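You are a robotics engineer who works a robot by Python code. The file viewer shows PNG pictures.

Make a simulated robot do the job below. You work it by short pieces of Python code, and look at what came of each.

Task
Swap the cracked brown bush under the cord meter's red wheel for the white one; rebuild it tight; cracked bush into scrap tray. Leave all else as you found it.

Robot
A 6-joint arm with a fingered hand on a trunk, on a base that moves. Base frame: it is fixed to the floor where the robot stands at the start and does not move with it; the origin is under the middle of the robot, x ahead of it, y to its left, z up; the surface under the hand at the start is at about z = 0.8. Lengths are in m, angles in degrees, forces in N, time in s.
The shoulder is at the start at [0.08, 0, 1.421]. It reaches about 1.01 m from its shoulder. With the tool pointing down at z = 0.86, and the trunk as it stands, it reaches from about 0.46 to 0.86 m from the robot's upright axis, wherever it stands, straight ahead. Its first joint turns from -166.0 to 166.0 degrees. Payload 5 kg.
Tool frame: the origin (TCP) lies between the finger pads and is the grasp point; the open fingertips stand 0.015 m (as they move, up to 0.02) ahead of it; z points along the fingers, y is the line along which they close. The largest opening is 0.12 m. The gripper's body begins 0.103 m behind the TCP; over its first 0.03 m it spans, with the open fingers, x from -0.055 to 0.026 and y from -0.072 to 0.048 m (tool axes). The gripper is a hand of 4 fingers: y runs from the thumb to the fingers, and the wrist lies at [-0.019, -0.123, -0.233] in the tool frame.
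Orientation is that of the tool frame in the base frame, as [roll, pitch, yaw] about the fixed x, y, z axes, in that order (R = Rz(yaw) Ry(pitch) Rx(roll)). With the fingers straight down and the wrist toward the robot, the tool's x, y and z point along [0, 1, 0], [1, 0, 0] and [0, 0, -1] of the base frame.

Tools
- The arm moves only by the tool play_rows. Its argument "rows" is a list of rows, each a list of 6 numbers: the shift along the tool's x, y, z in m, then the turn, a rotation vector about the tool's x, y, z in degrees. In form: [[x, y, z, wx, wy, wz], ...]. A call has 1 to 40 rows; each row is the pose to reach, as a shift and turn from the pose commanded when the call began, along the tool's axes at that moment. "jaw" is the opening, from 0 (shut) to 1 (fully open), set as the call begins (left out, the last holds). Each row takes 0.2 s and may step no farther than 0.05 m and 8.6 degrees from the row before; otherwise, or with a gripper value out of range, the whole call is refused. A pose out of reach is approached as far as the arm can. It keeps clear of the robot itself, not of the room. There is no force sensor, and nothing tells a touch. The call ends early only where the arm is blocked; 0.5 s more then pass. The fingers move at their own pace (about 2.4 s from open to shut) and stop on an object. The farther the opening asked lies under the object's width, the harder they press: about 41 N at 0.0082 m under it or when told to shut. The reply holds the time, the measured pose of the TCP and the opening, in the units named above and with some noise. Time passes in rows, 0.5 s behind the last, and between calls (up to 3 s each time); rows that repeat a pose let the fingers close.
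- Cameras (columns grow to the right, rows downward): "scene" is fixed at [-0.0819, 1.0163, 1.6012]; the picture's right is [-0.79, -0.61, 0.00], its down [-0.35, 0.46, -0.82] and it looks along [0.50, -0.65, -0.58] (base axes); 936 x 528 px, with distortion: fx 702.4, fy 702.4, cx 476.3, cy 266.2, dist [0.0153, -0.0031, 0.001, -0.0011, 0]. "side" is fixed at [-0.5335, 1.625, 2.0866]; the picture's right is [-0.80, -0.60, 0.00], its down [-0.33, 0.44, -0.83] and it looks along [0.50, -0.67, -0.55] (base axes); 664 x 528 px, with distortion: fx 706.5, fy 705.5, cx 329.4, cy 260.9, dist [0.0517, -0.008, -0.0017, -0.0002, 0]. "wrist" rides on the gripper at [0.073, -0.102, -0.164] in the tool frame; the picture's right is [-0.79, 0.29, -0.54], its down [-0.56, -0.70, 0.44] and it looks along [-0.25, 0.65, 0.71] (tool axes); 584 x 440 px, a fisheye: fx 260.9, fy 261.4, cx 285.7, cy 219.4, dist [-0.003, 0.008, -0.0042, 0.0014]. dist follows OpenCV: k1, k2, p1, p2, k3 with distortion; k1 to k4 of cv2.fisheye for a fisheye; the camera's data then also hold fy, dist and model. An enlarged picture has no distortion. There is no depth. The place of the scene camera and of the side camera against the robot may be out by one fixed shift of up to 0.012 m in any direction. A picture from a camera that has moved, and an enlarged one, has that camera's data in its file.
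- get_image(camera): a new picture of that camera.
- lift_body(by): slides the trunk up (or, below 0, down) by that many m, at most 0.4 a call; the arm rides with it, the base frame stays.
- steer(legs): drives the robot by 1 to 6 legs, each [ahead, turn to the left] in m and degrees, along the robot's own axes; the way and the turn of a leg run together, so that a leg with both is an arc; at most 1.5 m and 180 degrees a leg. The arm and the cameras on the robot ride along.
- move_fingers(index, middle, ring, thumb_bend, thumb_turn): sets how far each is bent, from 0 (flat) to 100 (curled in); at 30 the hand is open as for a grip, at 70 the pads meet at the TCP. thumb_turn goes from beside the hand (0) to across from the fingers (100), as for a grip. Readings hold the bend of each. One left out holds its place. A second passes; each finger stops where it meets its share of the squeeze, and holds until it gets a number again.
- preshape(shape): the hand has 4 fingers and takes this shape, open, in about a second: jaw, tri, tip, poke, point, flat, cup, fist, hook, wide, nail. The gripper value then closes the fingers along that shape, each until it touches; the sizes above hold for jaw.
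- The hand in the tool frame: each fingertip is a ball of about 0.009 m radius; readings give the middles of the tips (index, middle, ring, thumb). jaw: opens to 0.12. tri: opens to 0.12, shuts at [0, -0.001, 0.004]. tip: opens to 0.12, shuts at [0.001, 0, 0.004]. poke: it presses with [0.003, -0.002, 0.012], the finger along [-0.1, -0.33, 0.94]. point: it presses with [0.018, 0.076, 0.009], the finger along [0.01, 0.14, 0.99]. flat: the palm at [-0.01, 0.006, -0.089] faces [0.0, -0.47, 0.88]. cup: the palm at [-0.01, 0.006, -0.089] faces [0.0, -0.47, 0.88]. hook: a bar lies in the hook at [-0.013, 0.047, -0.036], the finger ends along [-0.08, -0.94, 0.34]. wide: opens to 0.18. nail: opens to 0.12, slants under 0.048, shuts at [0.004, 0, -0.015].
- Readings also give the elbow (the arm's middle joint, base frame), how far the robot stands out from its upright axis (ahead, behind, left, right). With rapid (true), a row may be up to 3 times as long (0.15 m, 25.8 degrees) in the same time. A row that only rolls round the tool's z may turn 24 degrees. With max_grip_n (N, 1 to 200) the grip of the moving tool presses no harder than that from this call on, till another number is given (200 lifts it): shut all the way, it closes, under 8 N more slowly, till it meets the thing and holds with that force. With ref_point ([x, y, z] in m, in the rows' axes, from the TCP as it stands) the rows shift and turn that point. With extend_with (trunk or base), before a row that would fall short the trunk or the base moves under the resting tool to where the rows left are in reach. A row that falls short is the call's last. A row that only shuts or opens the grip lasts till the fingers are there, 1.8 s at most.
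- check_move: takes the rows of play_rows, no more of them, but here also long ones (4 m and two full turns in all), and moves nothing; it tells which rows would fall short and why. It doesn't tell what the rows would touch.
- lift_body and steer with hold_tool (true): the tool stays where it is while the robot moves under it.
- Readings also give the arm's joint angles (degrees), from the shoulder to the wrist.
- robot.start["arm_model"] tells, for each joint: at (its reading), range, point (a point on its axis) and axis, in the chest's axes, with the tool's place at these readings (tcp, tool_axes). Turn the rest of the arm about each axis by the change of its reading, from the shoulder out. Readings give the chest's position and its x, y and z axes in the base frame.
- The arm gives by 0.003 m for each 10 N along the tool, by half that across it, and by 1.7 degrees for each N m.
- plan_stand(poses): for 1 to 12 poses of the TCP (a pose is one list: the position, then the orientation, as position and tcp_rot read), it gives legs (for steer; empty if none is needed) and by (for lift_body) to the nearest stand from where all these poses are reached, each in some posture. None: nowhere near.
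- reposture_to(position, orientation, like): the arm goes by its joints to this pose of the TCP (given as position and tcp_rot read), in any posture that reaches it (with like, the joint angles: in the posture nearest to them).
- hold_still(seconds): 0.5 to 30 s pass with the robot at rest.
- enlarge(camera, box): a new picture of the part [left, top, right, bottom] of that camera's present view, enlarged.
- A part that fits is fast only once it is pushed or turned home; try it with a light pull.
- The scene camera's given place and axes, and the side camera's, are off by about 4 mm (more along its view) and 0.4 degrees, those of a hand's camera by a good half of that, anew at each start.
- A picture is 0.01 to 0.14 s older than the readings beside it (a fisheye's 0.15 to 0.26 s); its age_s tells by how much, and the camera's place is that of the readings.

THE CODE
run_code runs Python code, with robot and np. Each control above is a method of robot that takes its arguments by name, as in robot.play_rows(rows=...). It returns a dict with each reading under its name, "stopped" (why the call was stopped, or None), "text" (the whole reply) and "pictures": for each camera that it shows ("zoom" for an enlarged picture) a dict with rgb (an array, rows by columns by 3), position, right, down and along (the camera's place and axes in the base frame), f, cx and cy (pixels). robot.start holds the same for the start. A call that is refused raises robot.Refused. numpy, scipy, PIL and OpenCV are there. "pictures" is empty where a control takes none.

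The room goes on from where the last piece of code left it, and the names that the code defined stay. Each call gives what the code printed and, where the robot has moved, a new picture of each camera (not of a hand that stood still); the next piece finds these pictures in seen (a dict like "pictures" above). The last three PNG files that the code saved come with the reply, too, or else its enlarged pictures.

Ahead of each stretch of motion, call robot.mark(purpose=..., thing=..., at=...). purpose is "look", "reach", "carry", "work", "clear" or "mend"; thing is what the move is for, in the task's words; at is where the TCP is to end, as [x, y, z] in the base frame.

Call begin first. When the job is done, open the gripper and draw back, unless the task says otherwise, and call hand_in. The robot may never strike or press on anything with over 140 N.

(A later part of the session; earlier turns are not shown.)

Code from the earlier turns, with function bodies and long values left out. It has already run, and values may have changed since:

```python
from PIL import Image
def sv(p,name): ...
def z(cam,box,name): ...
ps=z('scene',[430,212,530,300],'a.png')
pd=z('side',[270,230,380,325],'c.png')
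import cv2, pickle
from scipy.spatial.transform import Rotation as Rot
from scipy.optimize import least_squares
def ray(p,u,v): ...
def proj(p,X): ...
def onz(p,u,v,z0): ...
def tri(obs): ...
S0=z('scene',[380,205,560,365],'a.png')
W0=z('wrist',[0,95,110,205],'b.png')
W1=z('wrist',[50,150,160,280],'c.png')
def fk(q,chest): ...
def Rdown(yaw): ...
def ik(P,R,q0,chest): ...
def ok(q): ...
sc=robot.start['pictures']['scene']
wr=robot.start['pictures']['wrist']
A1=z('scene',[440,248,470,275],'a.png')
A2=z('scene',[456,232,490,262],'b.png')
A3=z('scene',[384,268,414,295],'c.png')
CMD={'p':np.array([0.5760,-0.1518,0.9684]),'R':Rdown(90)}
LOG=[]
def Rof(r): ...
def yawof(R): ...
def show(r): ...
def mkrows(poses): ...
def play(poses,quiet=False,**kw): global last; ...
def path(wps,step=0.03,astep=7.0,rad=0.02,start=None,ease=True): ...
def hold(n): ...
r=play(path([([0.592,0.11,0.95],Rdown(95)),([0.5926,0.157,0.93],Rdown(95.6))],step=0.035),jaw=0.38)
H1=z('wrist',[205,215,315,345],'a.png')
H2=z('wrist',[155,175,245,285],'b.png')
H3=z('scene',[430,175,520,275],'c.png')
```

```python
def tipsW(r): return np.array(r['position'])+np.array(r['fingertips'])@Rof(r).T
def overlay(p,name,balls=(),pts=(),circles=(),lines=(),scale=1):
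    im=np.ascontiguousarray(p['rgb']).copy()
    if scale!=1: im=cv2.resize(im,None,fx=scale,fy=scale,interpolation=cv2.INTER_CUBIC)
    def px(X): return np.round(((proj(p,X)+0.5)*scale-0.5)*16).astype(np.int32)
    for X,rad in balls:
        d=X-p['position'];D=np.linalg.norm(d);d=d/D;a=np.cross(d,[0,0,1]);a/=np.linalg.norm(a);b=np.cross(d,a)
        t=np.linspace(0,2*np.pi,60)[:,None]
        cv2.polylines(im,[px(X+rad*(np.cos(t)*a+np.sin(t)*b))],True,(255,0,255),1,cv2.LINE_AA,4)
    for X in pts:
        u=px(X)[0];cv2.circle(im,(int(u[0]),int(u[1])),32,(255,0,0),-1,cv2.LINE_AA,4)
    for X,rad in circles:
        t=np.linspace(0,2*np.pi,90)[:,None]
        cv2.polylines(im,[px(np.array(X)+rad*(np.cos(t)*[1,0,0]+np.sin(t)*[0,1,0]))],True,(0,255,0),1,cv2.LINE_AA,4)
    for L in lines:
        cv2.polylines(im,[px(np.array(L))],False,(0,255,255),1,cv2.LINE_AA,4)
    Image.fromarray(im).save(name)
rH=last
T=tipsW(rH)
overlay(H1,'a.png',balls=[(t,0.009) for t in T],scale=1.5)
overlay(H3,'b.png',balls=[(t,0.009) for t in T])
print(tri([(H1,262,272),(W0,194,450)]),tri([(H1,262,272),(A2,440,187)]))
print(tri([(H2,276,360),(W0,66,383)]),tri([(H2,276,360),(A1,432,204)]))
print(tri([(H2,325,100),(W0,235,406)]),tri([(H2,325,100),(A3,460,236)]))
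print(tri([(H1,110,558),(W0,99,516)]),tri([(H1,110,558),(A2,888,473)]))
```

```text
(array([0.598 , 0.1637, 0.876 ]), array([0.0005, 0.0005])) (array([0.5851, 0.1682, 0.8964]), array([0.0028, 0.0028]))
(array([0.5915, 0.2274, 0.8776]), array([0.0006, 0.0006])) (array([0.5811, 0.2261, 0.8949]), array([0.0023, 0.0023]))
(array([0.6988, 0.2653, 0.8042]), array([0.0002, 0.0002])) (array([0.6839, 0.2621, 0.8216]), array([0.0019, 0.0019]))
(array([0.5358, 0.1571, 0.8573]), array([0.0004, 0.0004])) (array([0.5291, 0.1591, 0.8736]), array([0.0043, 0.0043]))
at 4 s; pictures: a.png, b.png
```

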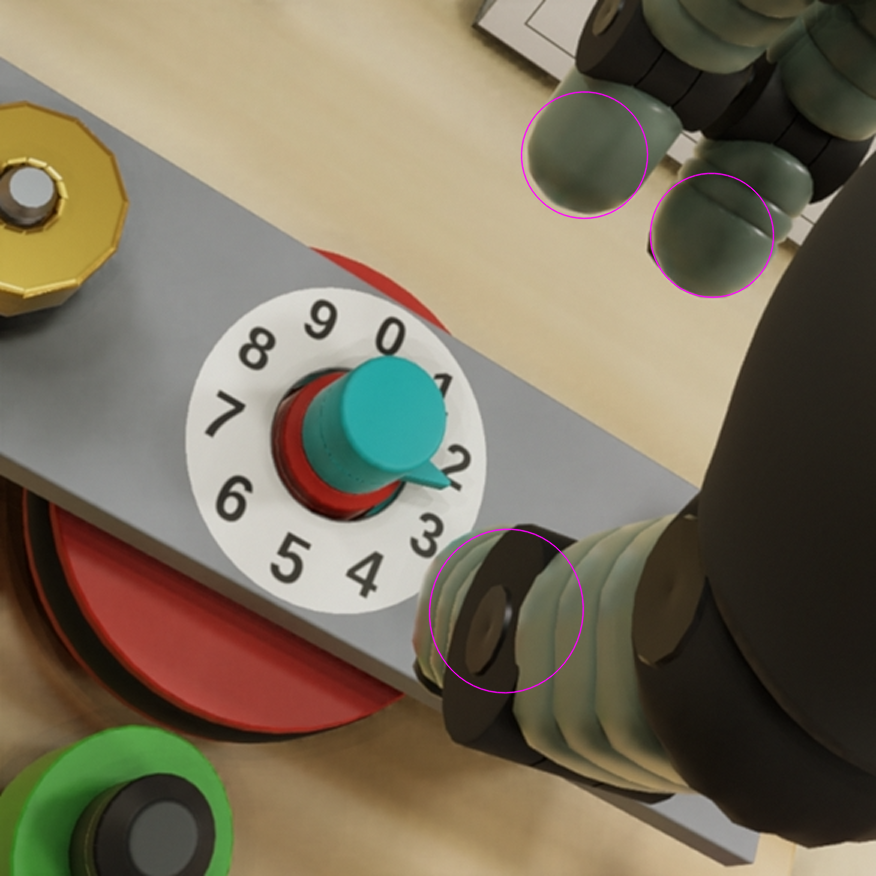

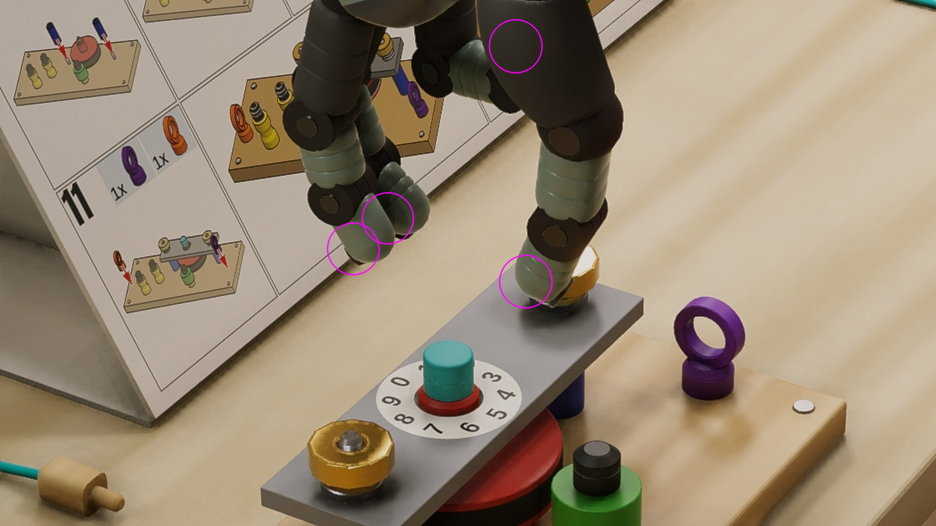

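```python
H4=z('wrist',[255,340,335,420],'a.png')
H5=z('wrist',[25,165,155,295],'b.png')
H6=z('side',[290,200,370,285],'c.png')
overlay(H6,'c.png',balls=[(t,0.009) for t in T])
for p in (H4,H5,H6): print(p['f'],p['cx'],p['cy'])
```

```text
1210.3 235.9 -602.2
541.4 880.6 253.9
4349.5 328.1 374.8
at 4 s; pictures: a.png, b.png, c.png
```

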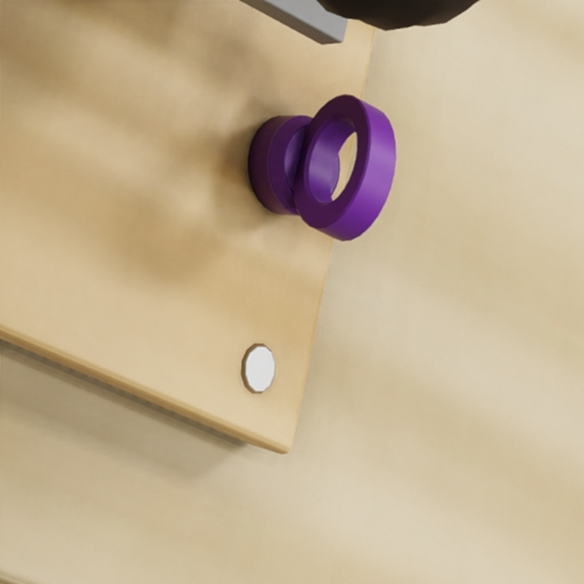

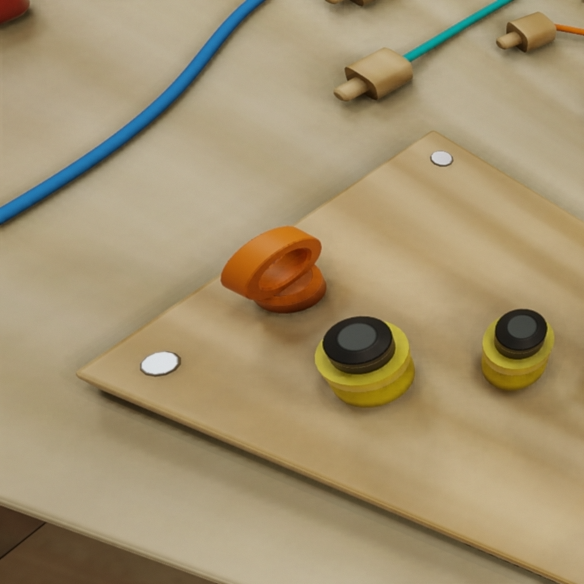

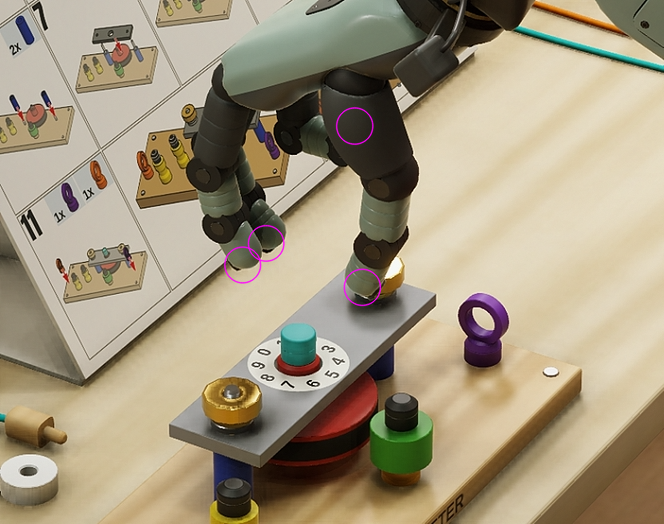

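```python
def kind(p):
    if np.allclose(p['position'],sc['position'],atol=1e-3): return 'scene'
    if np.allclose(p['position'],pd['position'],atol=1e-3): return 'side'
    return 'wrist'
CAL={'wrist':np.zeros(6),'scene':np.zeros(6),'side':np.zeros(6)}
def cor(p,cal=None,extra=None):
    cal=CAL if cal is None else cal
    c=cal[kind(p)] if extra is None else cal[kind(p)]+extra
    B=np.array([p['right'],p['down'],p['along']]).T
    U,_,Vt=np.linalg.svd(B);B=U@Vt
    q=dict(p);q['position']=np.array(p['position'])+B@c[:3];B2=B@Rot.from_rotvec(c[3:]).as_matrix()
    q['right'],q['down'],q['along']=B2.T
    return q
OBS={
'studR':[(ps,541,68),(W1,221,74),(pd,399,70)],
'studL':[(A1,432,204),(W0,66,383),(pd,269,185),(H2,276,360)],
'teal':[(A2,440,187),(W0,194,450),(pd,329,131),(H1,262,272)],
'screwFR':[(ps,819,241),(W1,213,441),(pd,555,167),(H4,259,368)],
'screwFL':[(S0,407,454),(pd,269,447),(H5,160,363)],
'screwBL':[(S0,221,378),(pd,86,380),(H5,441.5,158)],
'screwBR':[(W1,453,197)],
'brFR':[(ps,637,118),(W1,228,202),(pd,453,97)],
'brBL':[(A1,162,362),(H2,243,253),(pd,215,217)],
'brFL':[(A1,555,501),(H2,74,474),(pd,295,242)],
'bush':[(A3,460,236),(W0,235,406),(pd,88,255),(H2,325,100)],
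'cap':[(A2,888,473),(W0,99,516),(pd,422,191),(H1,110,558)],
'capY1':[(S0,419,315),(pd,280,316),(H5,356,336)],
'capY2':[(S0,411,263),(pd,271,268),(H5,521,325)],
}
del OBS['screwBR']
KN=[(T[0],H1,393,101,0.0005),(T[1],H1,476,157,0.0005),(T[0],H3,368,237,0.001),(T[1],H3,404,208,0.001),(T[3],H3,541,273,0.0015),(T[0],H6,244,251,0.0015),(T[1],H6,268,231,0.0015),(T[3],H6,364,277,0.002)]
def vkey(p): return tuple(np.round(p['position'],4))
def BA(verbose=True):
    global CAL,PTS,VX
    names=list(OBS);views=sorted({vkey(o[0]) for k in names for o in OBS[k] if kind(o[0])=='wrist'})
    X0=np.array([tri([(cor(p),u,v) for p,u,v in OBS[k]])[0] for k in names])
    def unpack(x):
        cal={'wrist':x[:6],'scene':x[6:12],'side':x[12:18]};n=18+6*len(views)
        return cal,dict(zip(views,x[18:n].reshape(-1,6))),dict(zip(names,x[n:].reshape(-1,3)))
    def perp(p,u,v,X):
        o,d=ray(p,u,v);e=(X-o)-d*((X-o)@d);return np.array([e@p['right'],e@p['down'],e@p['along']])
    def f(x):
        cal,vx,P=unpack(x);res=[]
        for k in names:
            for p,u,v in OBS[k]:
                kd=kind(p);res+=list(perp(cor(p,cal,vx.get(vkey(p))),u,v,P[k])/(0.00025 if kd=='wrist' else 0.0004))
        for X,p,u,v,s in KN: res+=list(perp(cor(p,cal),u,v,X)/s)
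        res+=list(cal['wrist'][:3]/0.002)+list(cal['wrist'][3:]/np.radians(0.25))
        for c in ('scene','side'): res+=list(cal[c][:3]/0.008)+list(cal[c][3:]/np.radians(0.4))
        for e in vx.values(): res+=list(e[:3]/0.0003)+list(e[3:]/np.radians(0.06))
        return np.array(res)
    x0=np.r_[CAL['wrist'],CAL['scene'],CAL['side'],np.zeros(6*len(views)),X0.ravel()]
    s=least_squares(f,x0,x_scale=0.001,loss='soft_l1',f_scale=2)
    CAL,VX,PTS=unpack(s.x)
    if verbose:
        for c in CAL: print(c,CAL[c][:3]*1000,np.degrees(CAL[c][3:]))
        sd=np.sqrt(np.diag(np.linalg.inv(s.jac.T@s.jac)))[18+6*len(views):].reshape(-1,3)
        for i,k in enumerate(names): print(k,PTS[k],'sd',np.round(sd[i]*1000,1),'res',[round(1000*np.linalg.norm(perp(cor(p,CAL,VX.get(vkey(p))),u,v,PTS[k])),2) for p,u,v in OBS[k]])
        print('known',[round(1000*np.linalg.norm(perp(cor(p),u,v,X)),2) for X,p,u,v,s_ in KN])
BA()
```

```text
wrist [ 0.2977 -0.79   -6.6262] [-0.07   -0.1788  0.1106]
scene [ -3.7421   2.6158 -15.8357] [-0.1326 -0.1294  0.5879]
side [  0.6483  -0.9211 -24.8896] [-0.2211 -0.0419  0.2803]
studR [0.6005 0.0879 0.8846] sd [1.1 0.9 1.2] res [np.float64(0.23), np.float64(0.28), np.float64(0.46)]
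studL [0.5862 0.2284 0.8856] sd [1.1 1.  1.2] res [np.float64(0.86), np.float64(0.22), np.float64(0.95), np.float64(0.19)]
teal [0.5926 0.1651 0.8842] sd [1.1 1.  1.2] res [np.float64(0.25), np.float64(0.3), np.float64(0.77), np.float64(0.34)]
screwFR [0.5242 0.0335 0.8171] sd [1.2 0.9 1.2] res [np.float64(0.18), np.float64(0.1), np.float64(0.33), np.float64(0.23)]
screwFL [0.4923 0.3506 0.8183] sd [1.3 1.2 1.3] res [np.float64(0.26), np.float64(0.28), np.float64(0.07)]
screwBL [0.6107 0.3627 0.8179] sd [1.3 1.2 1.4] res [np.float64(0.03), np.float64(0.04), np.float64(0.02)]
brFR [0.5758 0.0671 0.8639] sd [1.1 0.9 1.2] res [np.float64(0.31), np.float64(0.1), np.float64(0.28)]
brBL [0.6113 0.2477 0.8644] sd [1.2 1.  1.3] res [np.float64(0.42), np.float64(0.18), np.float64(1.07)]
brFL [0.5575 0.2424 0.8654] sd [1.2 1.  1.2] res [np.float64(0.0), np.float64(0.07), np.float64(0.18)]
bush [0.692  0.2656 0.8132] sd [1.2 1.1 1.3] res [np.float64(0.46), np.float64(0.35), np.float64(0.2), np.float64(0.22)]
cap [0.5311 0.159  0.8652] sd [1.1 0.9 1.2] res [np.float64(0.15), np.float64(0.21), np.float64(0.06), np.float64(0.17)]
capY1 [0.5211 0.3031 0.8653] sd [1.2 1.1 1.3] res [np.float64(0.14), np.float64(0.11), np.float64(0.06)]
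capY2 [0.553  0.2702 0.8651] sd [1.2 1.  1.2] res [np.float64(0.13), np.float64(0.1), np.float64(0.03)]
known [np.float64(0.45), np.float64(0.68), np.float64(0.96), np.float64(0.78), np.float64(2.15), np.float64(0.28), np.float64(0.71), np.float64(2.22)]
at 4 s; pictures: none, as the robot has not moved
```

```python
def ortho(p,x0,x1,y0,y1,z0,res=0.001,name=None,grid=0.05,c=True):
    """top view: up = +x, left = +y"""
    q=cor(p,CAL,VX.get(vkey(p))) if c else p
    xs=np.arange(x1,x0,-res);ys=np.arange(y1,y0,-res)
    Xg,Yg=np.meshgrid(xs,ys,indexing='ij')
    uv=proj(q,np.c_[Xg.ravel(),Yg.ravel(),np.full(Xg.size,z0)]).reshape(len(xs),len(ys),2).astype(np.float32)
    im=cv2.remap(np.ascontiguousarray(p['rgb']),uv[...,0],uv[...,1],cv2.INTER_CUBIC)
    if grid:
        ov=im.copy()
        for x in np.arange(np.ceil(x0/grid)*grid,x1,grid):
            i=int(round((x1-x)/res));cv2.line(ov,(0,i),(len(ys),i),(0,0,255),1);cv2.putText(im,'%.3f'%x,(2,i-2),0,0.4,(0,0,160),1);cv2.putText(ov,'%.3f'%x,(2,i-2),0,0.4,(0,0,160),1)
        for y in np.arange(np.ceil(y0/grid)*grid,y1,grid):
            j=int(round((y1-y)/res));cv2.line(ov,(j,0),(j,len(xs)),(0,0,255),1);cv2.putText(im,'%.3f'%y,(j+2,12),0,0.4,(0,0,160),1);cv2.putText(ov,'%.3f'%y,(j+2,12),0,0.4,(0,0,160),1)
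        im=cv2.addWeighted(im,0.65,ov,0.35,0)
    if name: Image.fromarray(im).save(name)
    return im
_=ortho(sc,0.4,0.95,-0.45,0.7,0.801,name='a.png')
_=ortho(wr,0.4,0.95,-0.45,0.3,0.801,name='b.png')
_=ortho(H1,0.55,0.63,0.12,0.21,0.8645,res=0.00012,name='c.png',grid=0.01)
print(onz(cor(H1),299,322,0.874))
```

```text
[0.5929 0.1499 0.874 ]
at 4 s; pictures: a.png, b.png, c.png
```

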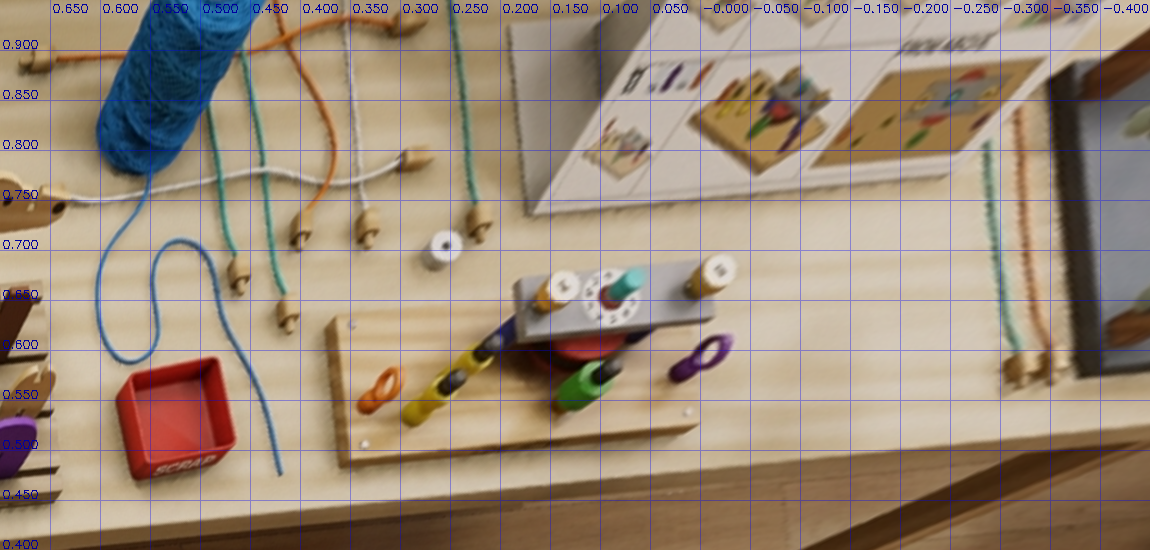

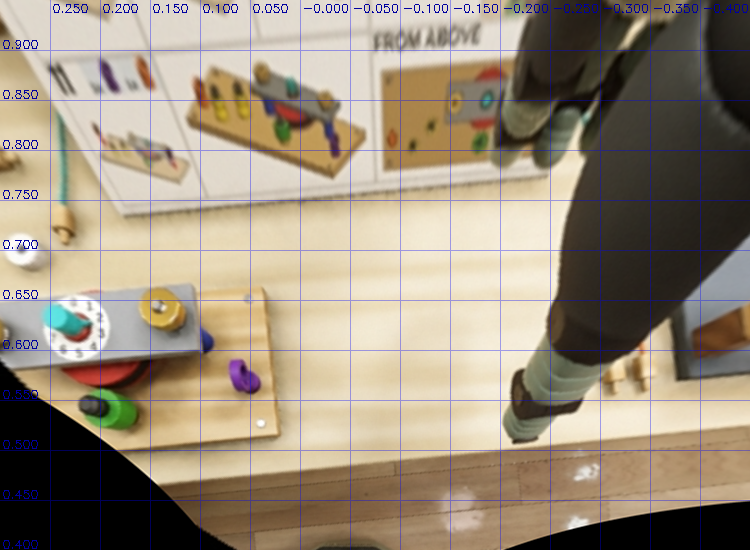

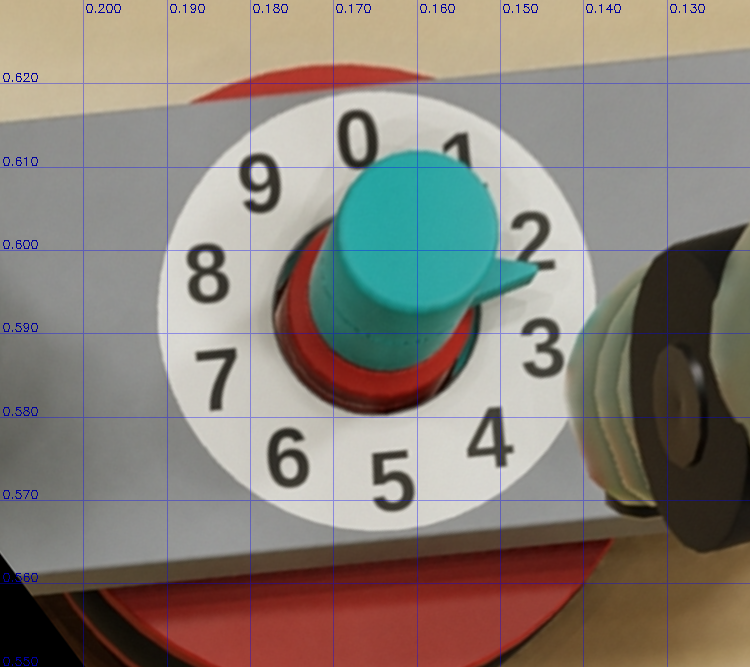

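```python
CMD['p']=CMD['p']+[0,-0.00035,0.0005]
def tcp_for(xy,yaw,zz,off=(-0.0006,0.0013)):
    o=Rdown(yaw)@np.array([off[0],off[1],0]); return np.array([xy[0]-o[0],xy[1]-o[1],zz])
Y0=95.8
TEAL=PTS['teal'][:2].copy()
g=tcp_for(TEAL,Y0,0.883)
robot.mark(purpose='reach',thing='teal pointer',at=list(g))
r=play(path([(g+[0,0,0.025],Rdown(Y0)),(g,Rdown(Y0))],step=0.015),jaw=0.28)
G1=z('wrist',[215,220,325,340],'a.png')
G2=z('scene',[445,215,505,270],'b.png')
T=tipsW(r)
overlay(cor(G1),'a.png',balls=[(t,0.009) for t in T],circles=[(PTS['teal'],0.009)],scale=1.5)
overlay(cor(G2),'b.png',balls=[(t,0.009) for t in T],circles=[(PTS['teal'],0.009)])
```

```text
t 4.9 stop None pos [0.5906, 0.166, 0.8818] rot [180.0, 0.0, 95.9] err mm [-0.6  0.4 -1.2] erot [ 0.  -0.   0.1] w 0.0311
   tips [[0.0118, 0.0258, 0.0047], [-0.0109, 0.0261, 0.0051], [-0.0335, -0.0081, -0.0651], [-0.0001, -0.0267, 0.004]] q [-18.9, 6.4, 0.0, 106.1, -7.9, -76.3, 12.3] chest [0.0011, 0.001, 1.4195]
at 5 s; pictures: scene, wrist, side, a.png, b.png
```

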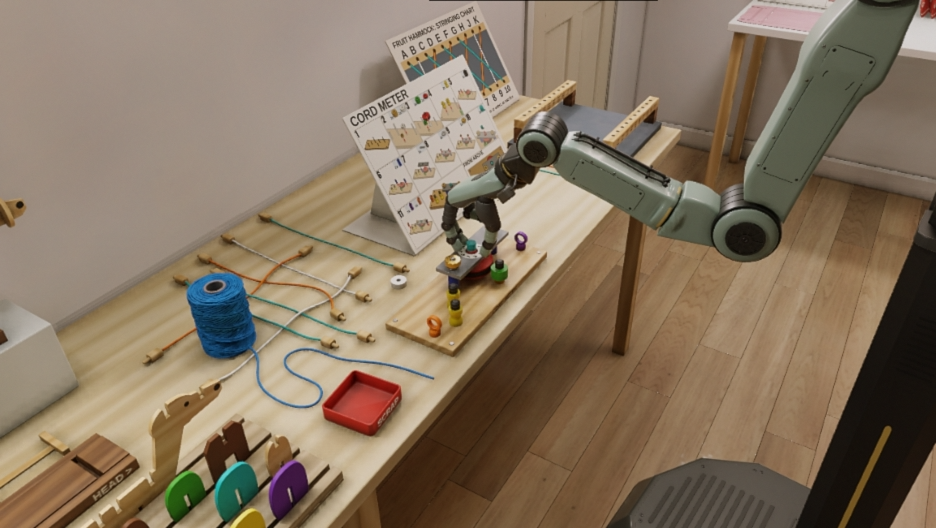

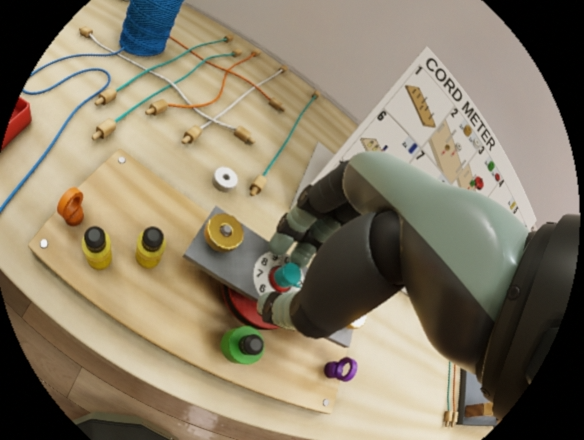

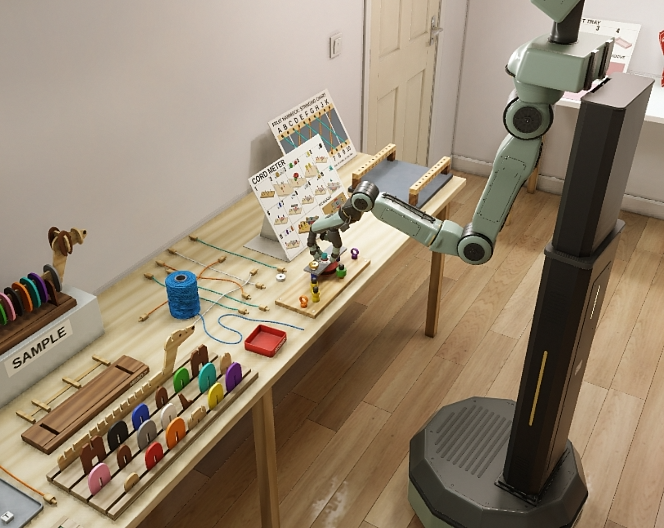

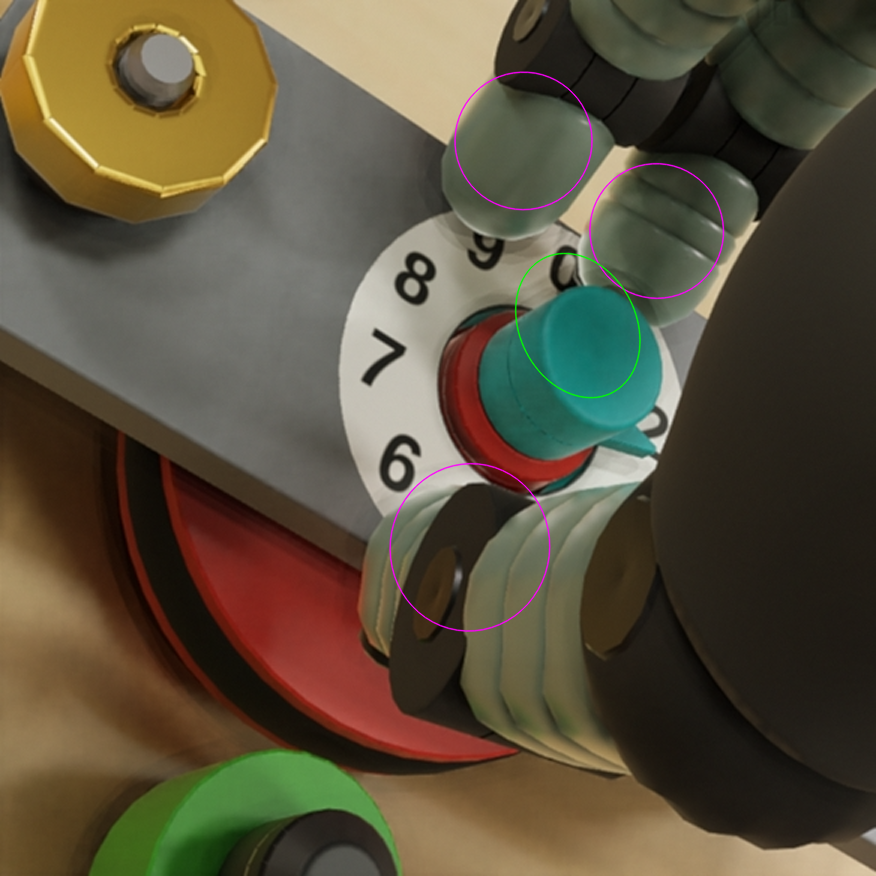

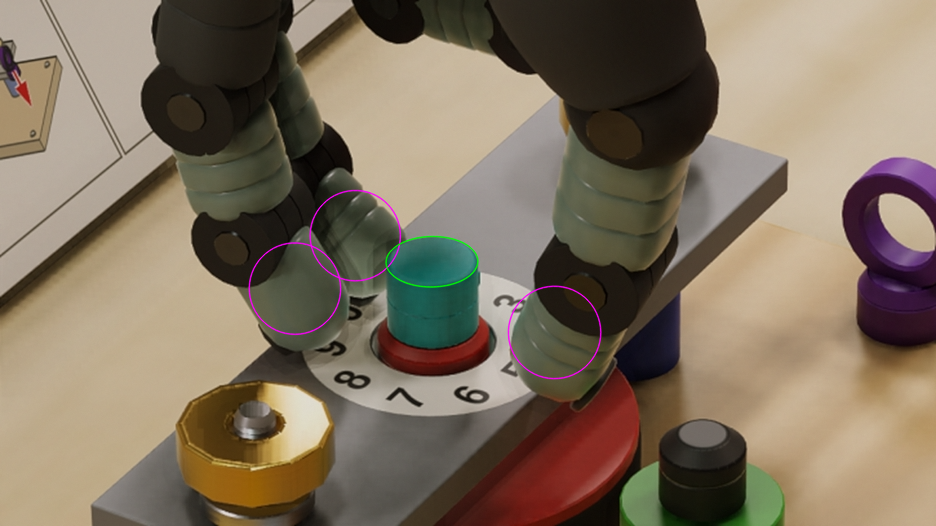

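```python
print(G1['position'],G1['along'],G1['age_s'])
G1=z('wrist',[215,220,325,340],'a.png')
G2=z('scene',[445,215,505,270],'b.png')
print(G1['position'],G1['along'],G1['age_s'])
overlay(cor(G1),'a.png',balls=[(t,0.009) for t in T],circles=[(PTS['teal'],0.009)],scale=1.5)
overlay(cor(G2),'b.png',balls=[(t,0.009) for t in T],circles=[(PTS['teal'],0.009)])
overlay(G1,'c.png',balls=[(t,0.009) for t in T],circles=[([0.598,0.1637,0.876],0.009)],scale=1.5)
```

```text
[0.4802 0.2284 1.0446] [ 0.6759 -0.182  -0.7142] 0.206
[0.4802 0.2284 1.0446] [ 0.6759 -0.182  -0.7142] 0.206
at 5 s; pictures: a.png, b.png, c.png
```

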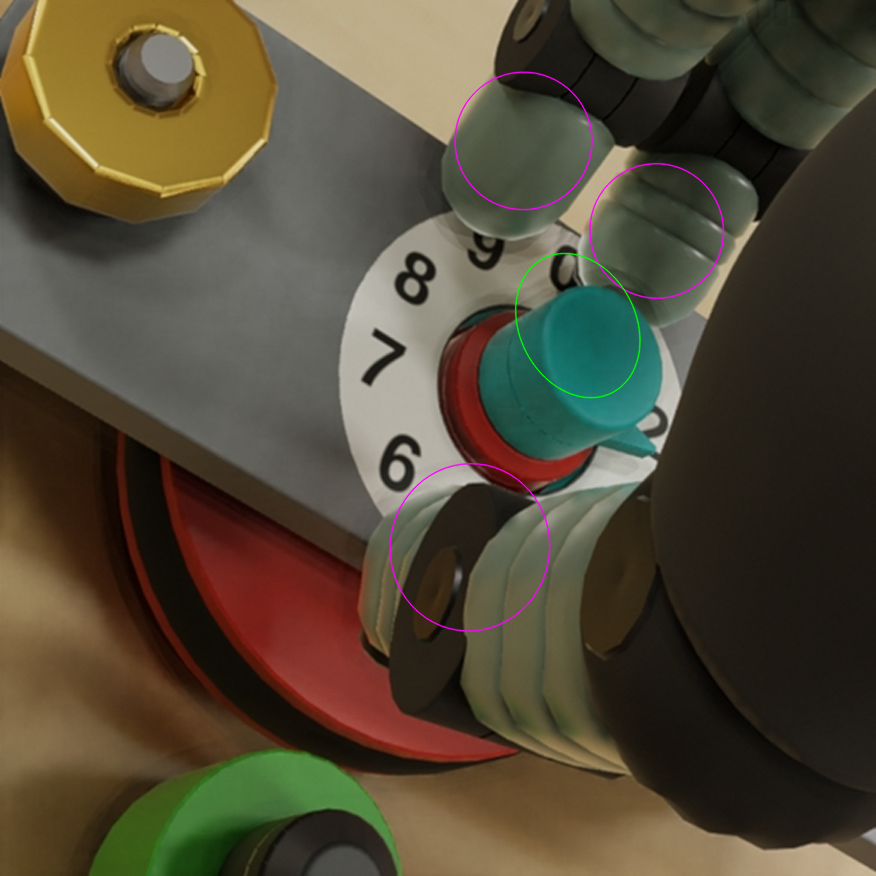

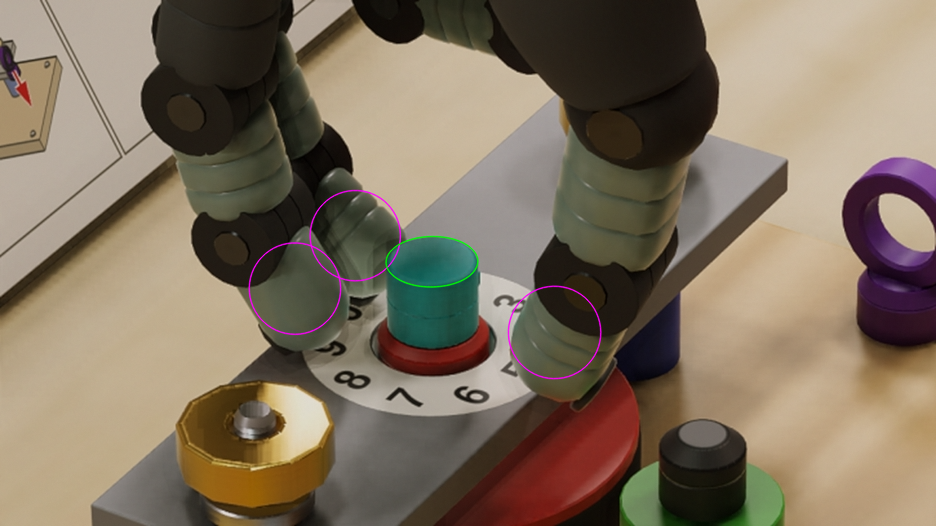

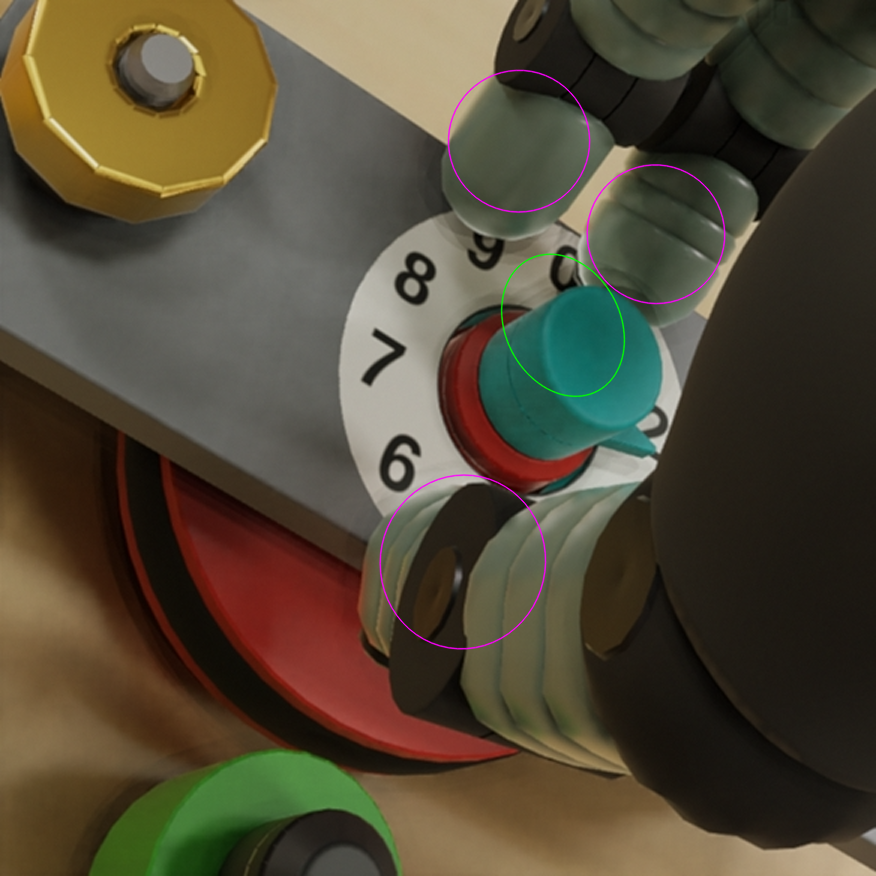

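```python
r=robot.hold_still(seconds=0.5); show(r); last=r
T=tipsW(r)
G1=z('wrist',[215,220,325,340],'a.png')
G2=z('scene',[445,215,505,270],'b.png')
print(G1['position'],G1['along'],G1['age_s'])
overlay(cor(G1),'a.png',balls=[(t,0.009) for t in T],circles=[(PTS['teal'],0.009)],scale=1.5)
overlay(cor(G2),'b.png',balls=[(t,0.009) for t in T],circles=[(PTS['teal'],0.009)])
```

```text
t 5.4 stop None pos [0.5907, 0.1659, 0.882] rot [180.0, 0.0, 95.9] err mm [-0.5  0.3 -1. ] erot [ 0.  -0.   0.1] w 0.0311
   tips [[0.0118, 0.0258, 0.0047], [-0.0109, 0.0261, 0.0051], [-0.0335, -0.0081, -0.0651], [-0.0001, -0.0267, 0.004]] q [-18.9, 6.4, 0.0, 106.2, -7.9, -76.3, 12.3] chest [0.0011, 0.0011, 1.4195]
[0.4802 0.2284 1.0447] [ 0.6763 -0.1819 -0.7139] 0.214
at 5 s; pictures: scene, wrist, side, a.png, b.png
```

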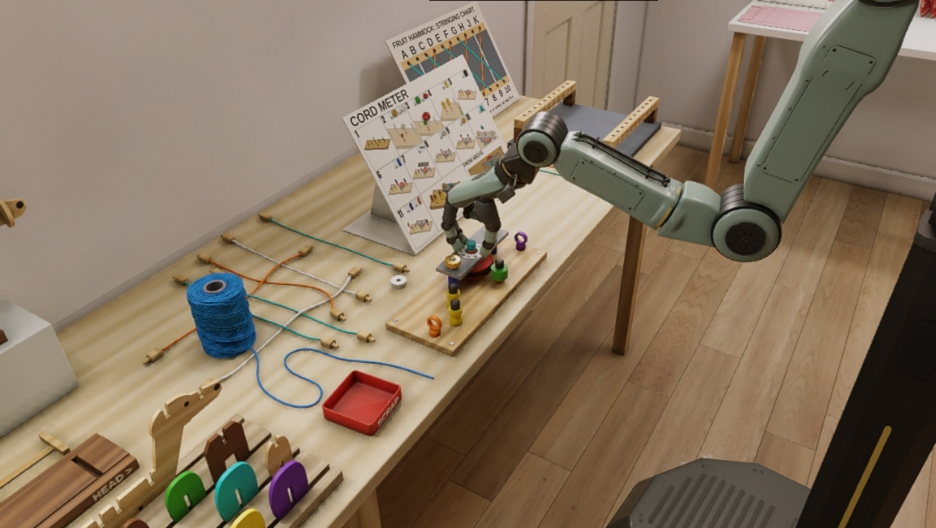

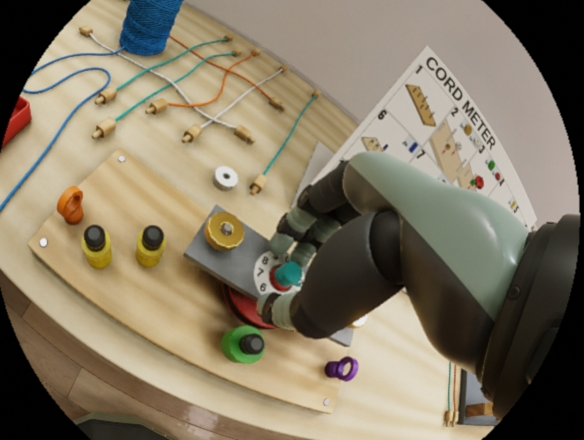

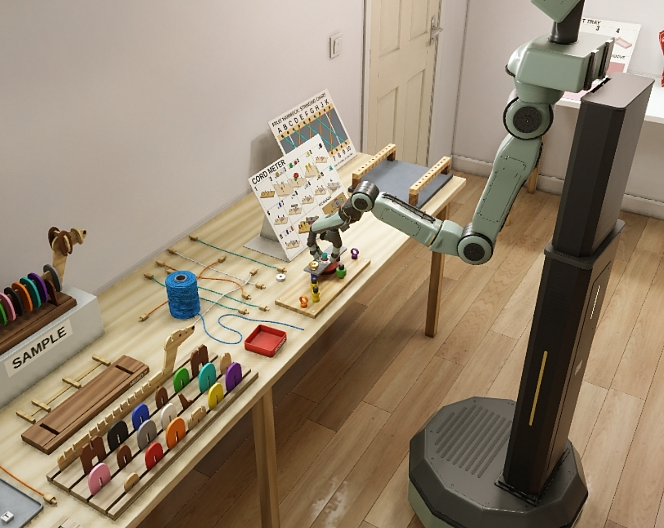

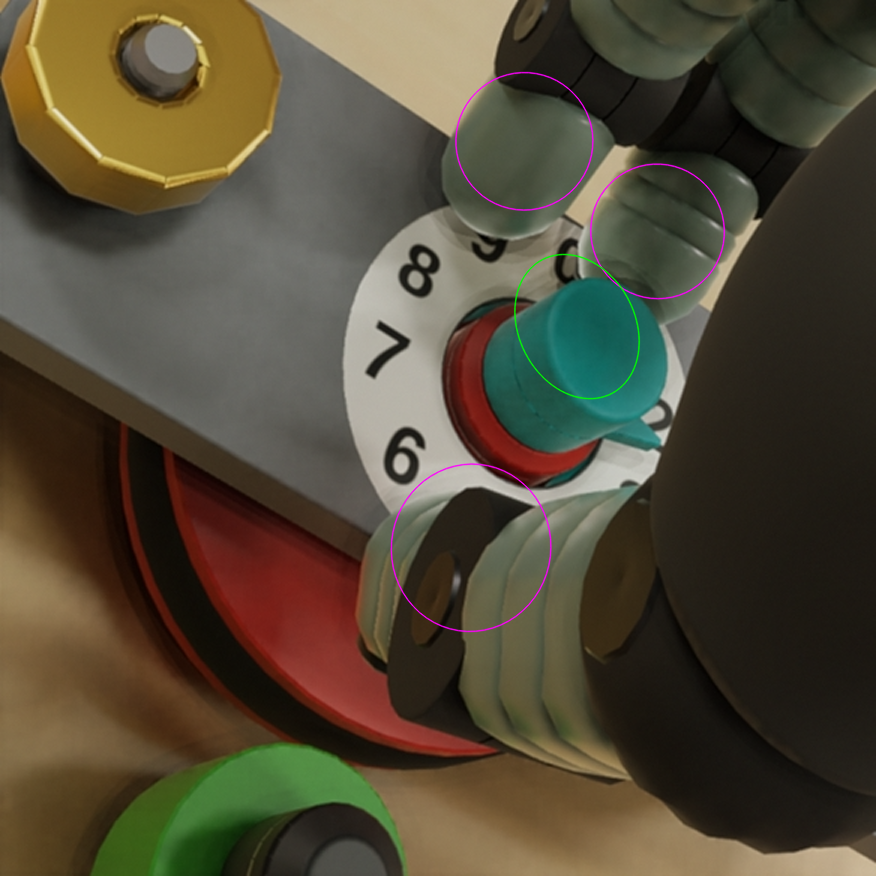

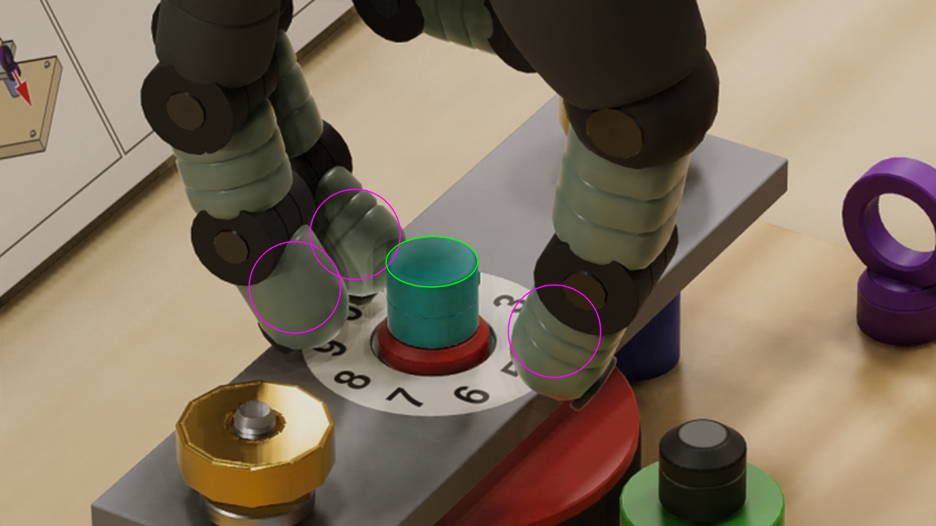

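```python
T0=tipsW(robot.start)
def crop_ov(p,box,name,s=6,**kw):
    q=dict(p);l,t,r_,b=box;q['rgb']=p['rgb'][t:b,l:r_];q['cx']=p['cx']-l;q['cy']=p['cy']-t
    overlay(q,name,scale=s,**kw)
crop_ov(wr,[220,170,370,390],'a.png',s=4,balls=[(t,0.009) for t in T0])
crop_ov(cor(sc),[520,90,630,175],'b.png',s=8,balls=[(t,0.009) for t in T0])
G3=z('side',[295,225,355,285],'c.png')
overlay(cor(G3),'c.png',balls=[(t,0.009) for t in T],circles=[(PTS['teal'],0.009)],scale=1.4)
print(r['text'])
```

```text
clock: 5.4
position: [0.5907, 0.1659, 0.882]
tcp_rot: [180.0, 0.0, 95.9]
gripper_width: 0.0311
shape: tri
bend: [59.0, 59.0, 95.0, 60.0, 100.0]
fingertips: [[0.0118, 0.0258, 0.0047], [-0.0109, 0.0261, 0.0051], [-0.0335, -0.0081, -0.0651], [-0.0001, -0.0267, 0.004]]
joint angles: [-18.9, 6.4, 0.0, 106.2, -7.9, -76.3, 12.3]
elbow: [0.1581, 0.0264, 1.024]
trunk travel left (down, up): [-0.7, 0.14]
robot x, y, heading: [0.0006, -0.0018, -0.3]
stands out: [0.664, 0.296, 0.338, 0.338]
chest position: [0.0011, 0.0011, 1.4195]
chest axes: [[1.0, 0.0, 0.0], [0.0, 1.0, 0.0], [0.0, 0.0, 1.0]]
at 5 s; pictures: a.png, b.png, c.png
```

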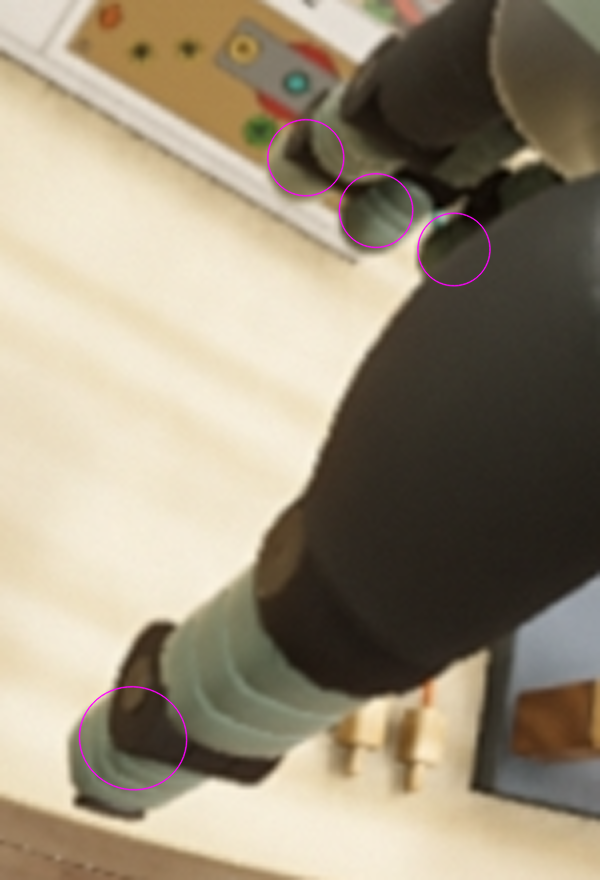

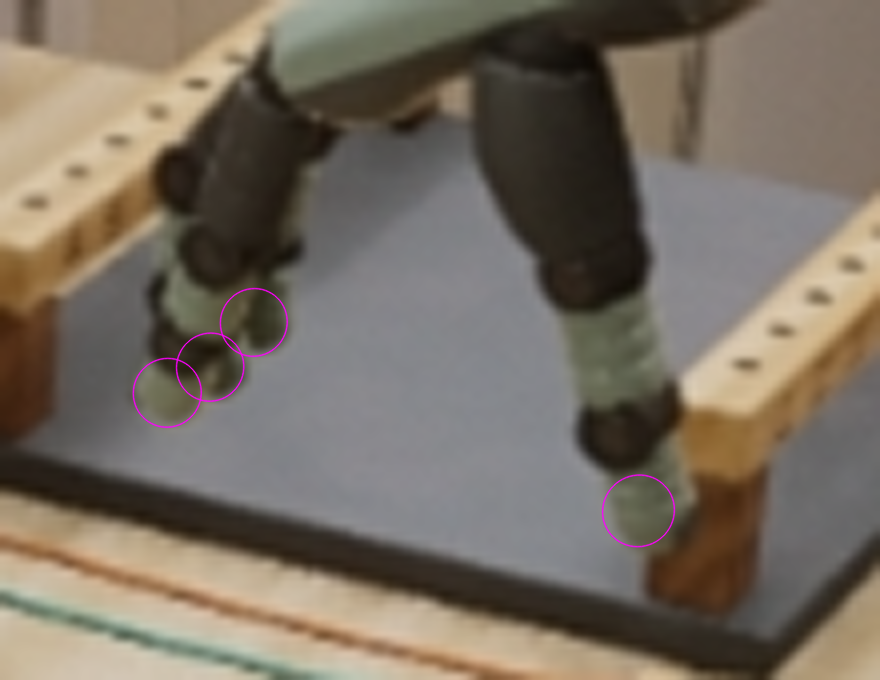

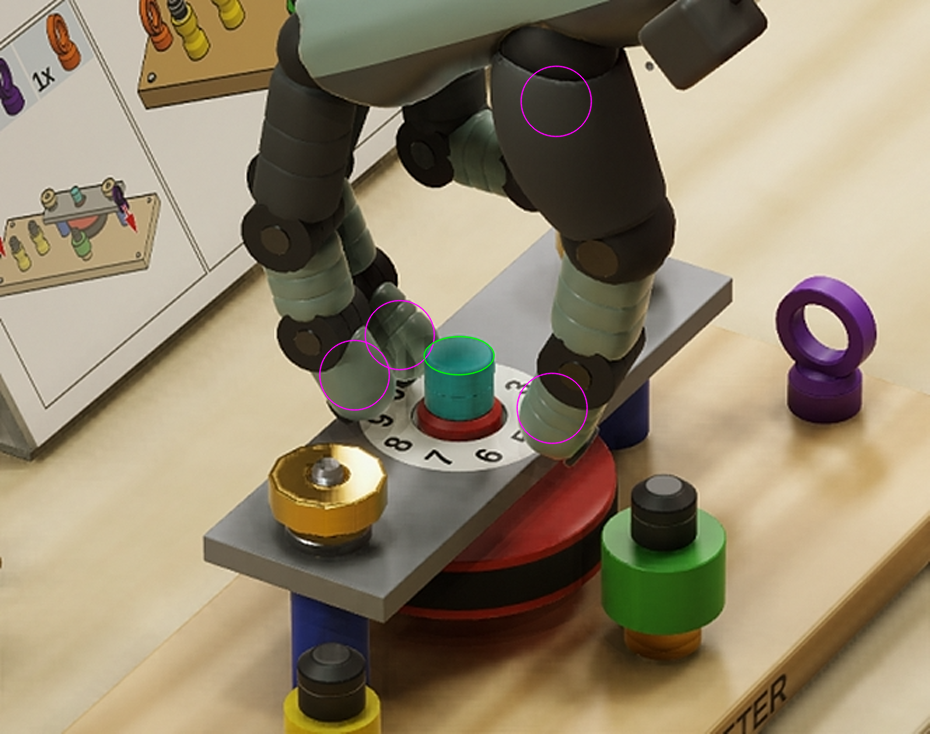

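```python
G4=z('wrist',[175,155,265,275],'a.png')
G5=z('wrist',[25,145,175,280],'b.png')
G6=z('wrist',[215,315,365,425],'c.png')
```

```text
at 5 s; pictures: a.png, b.png, c.png
```

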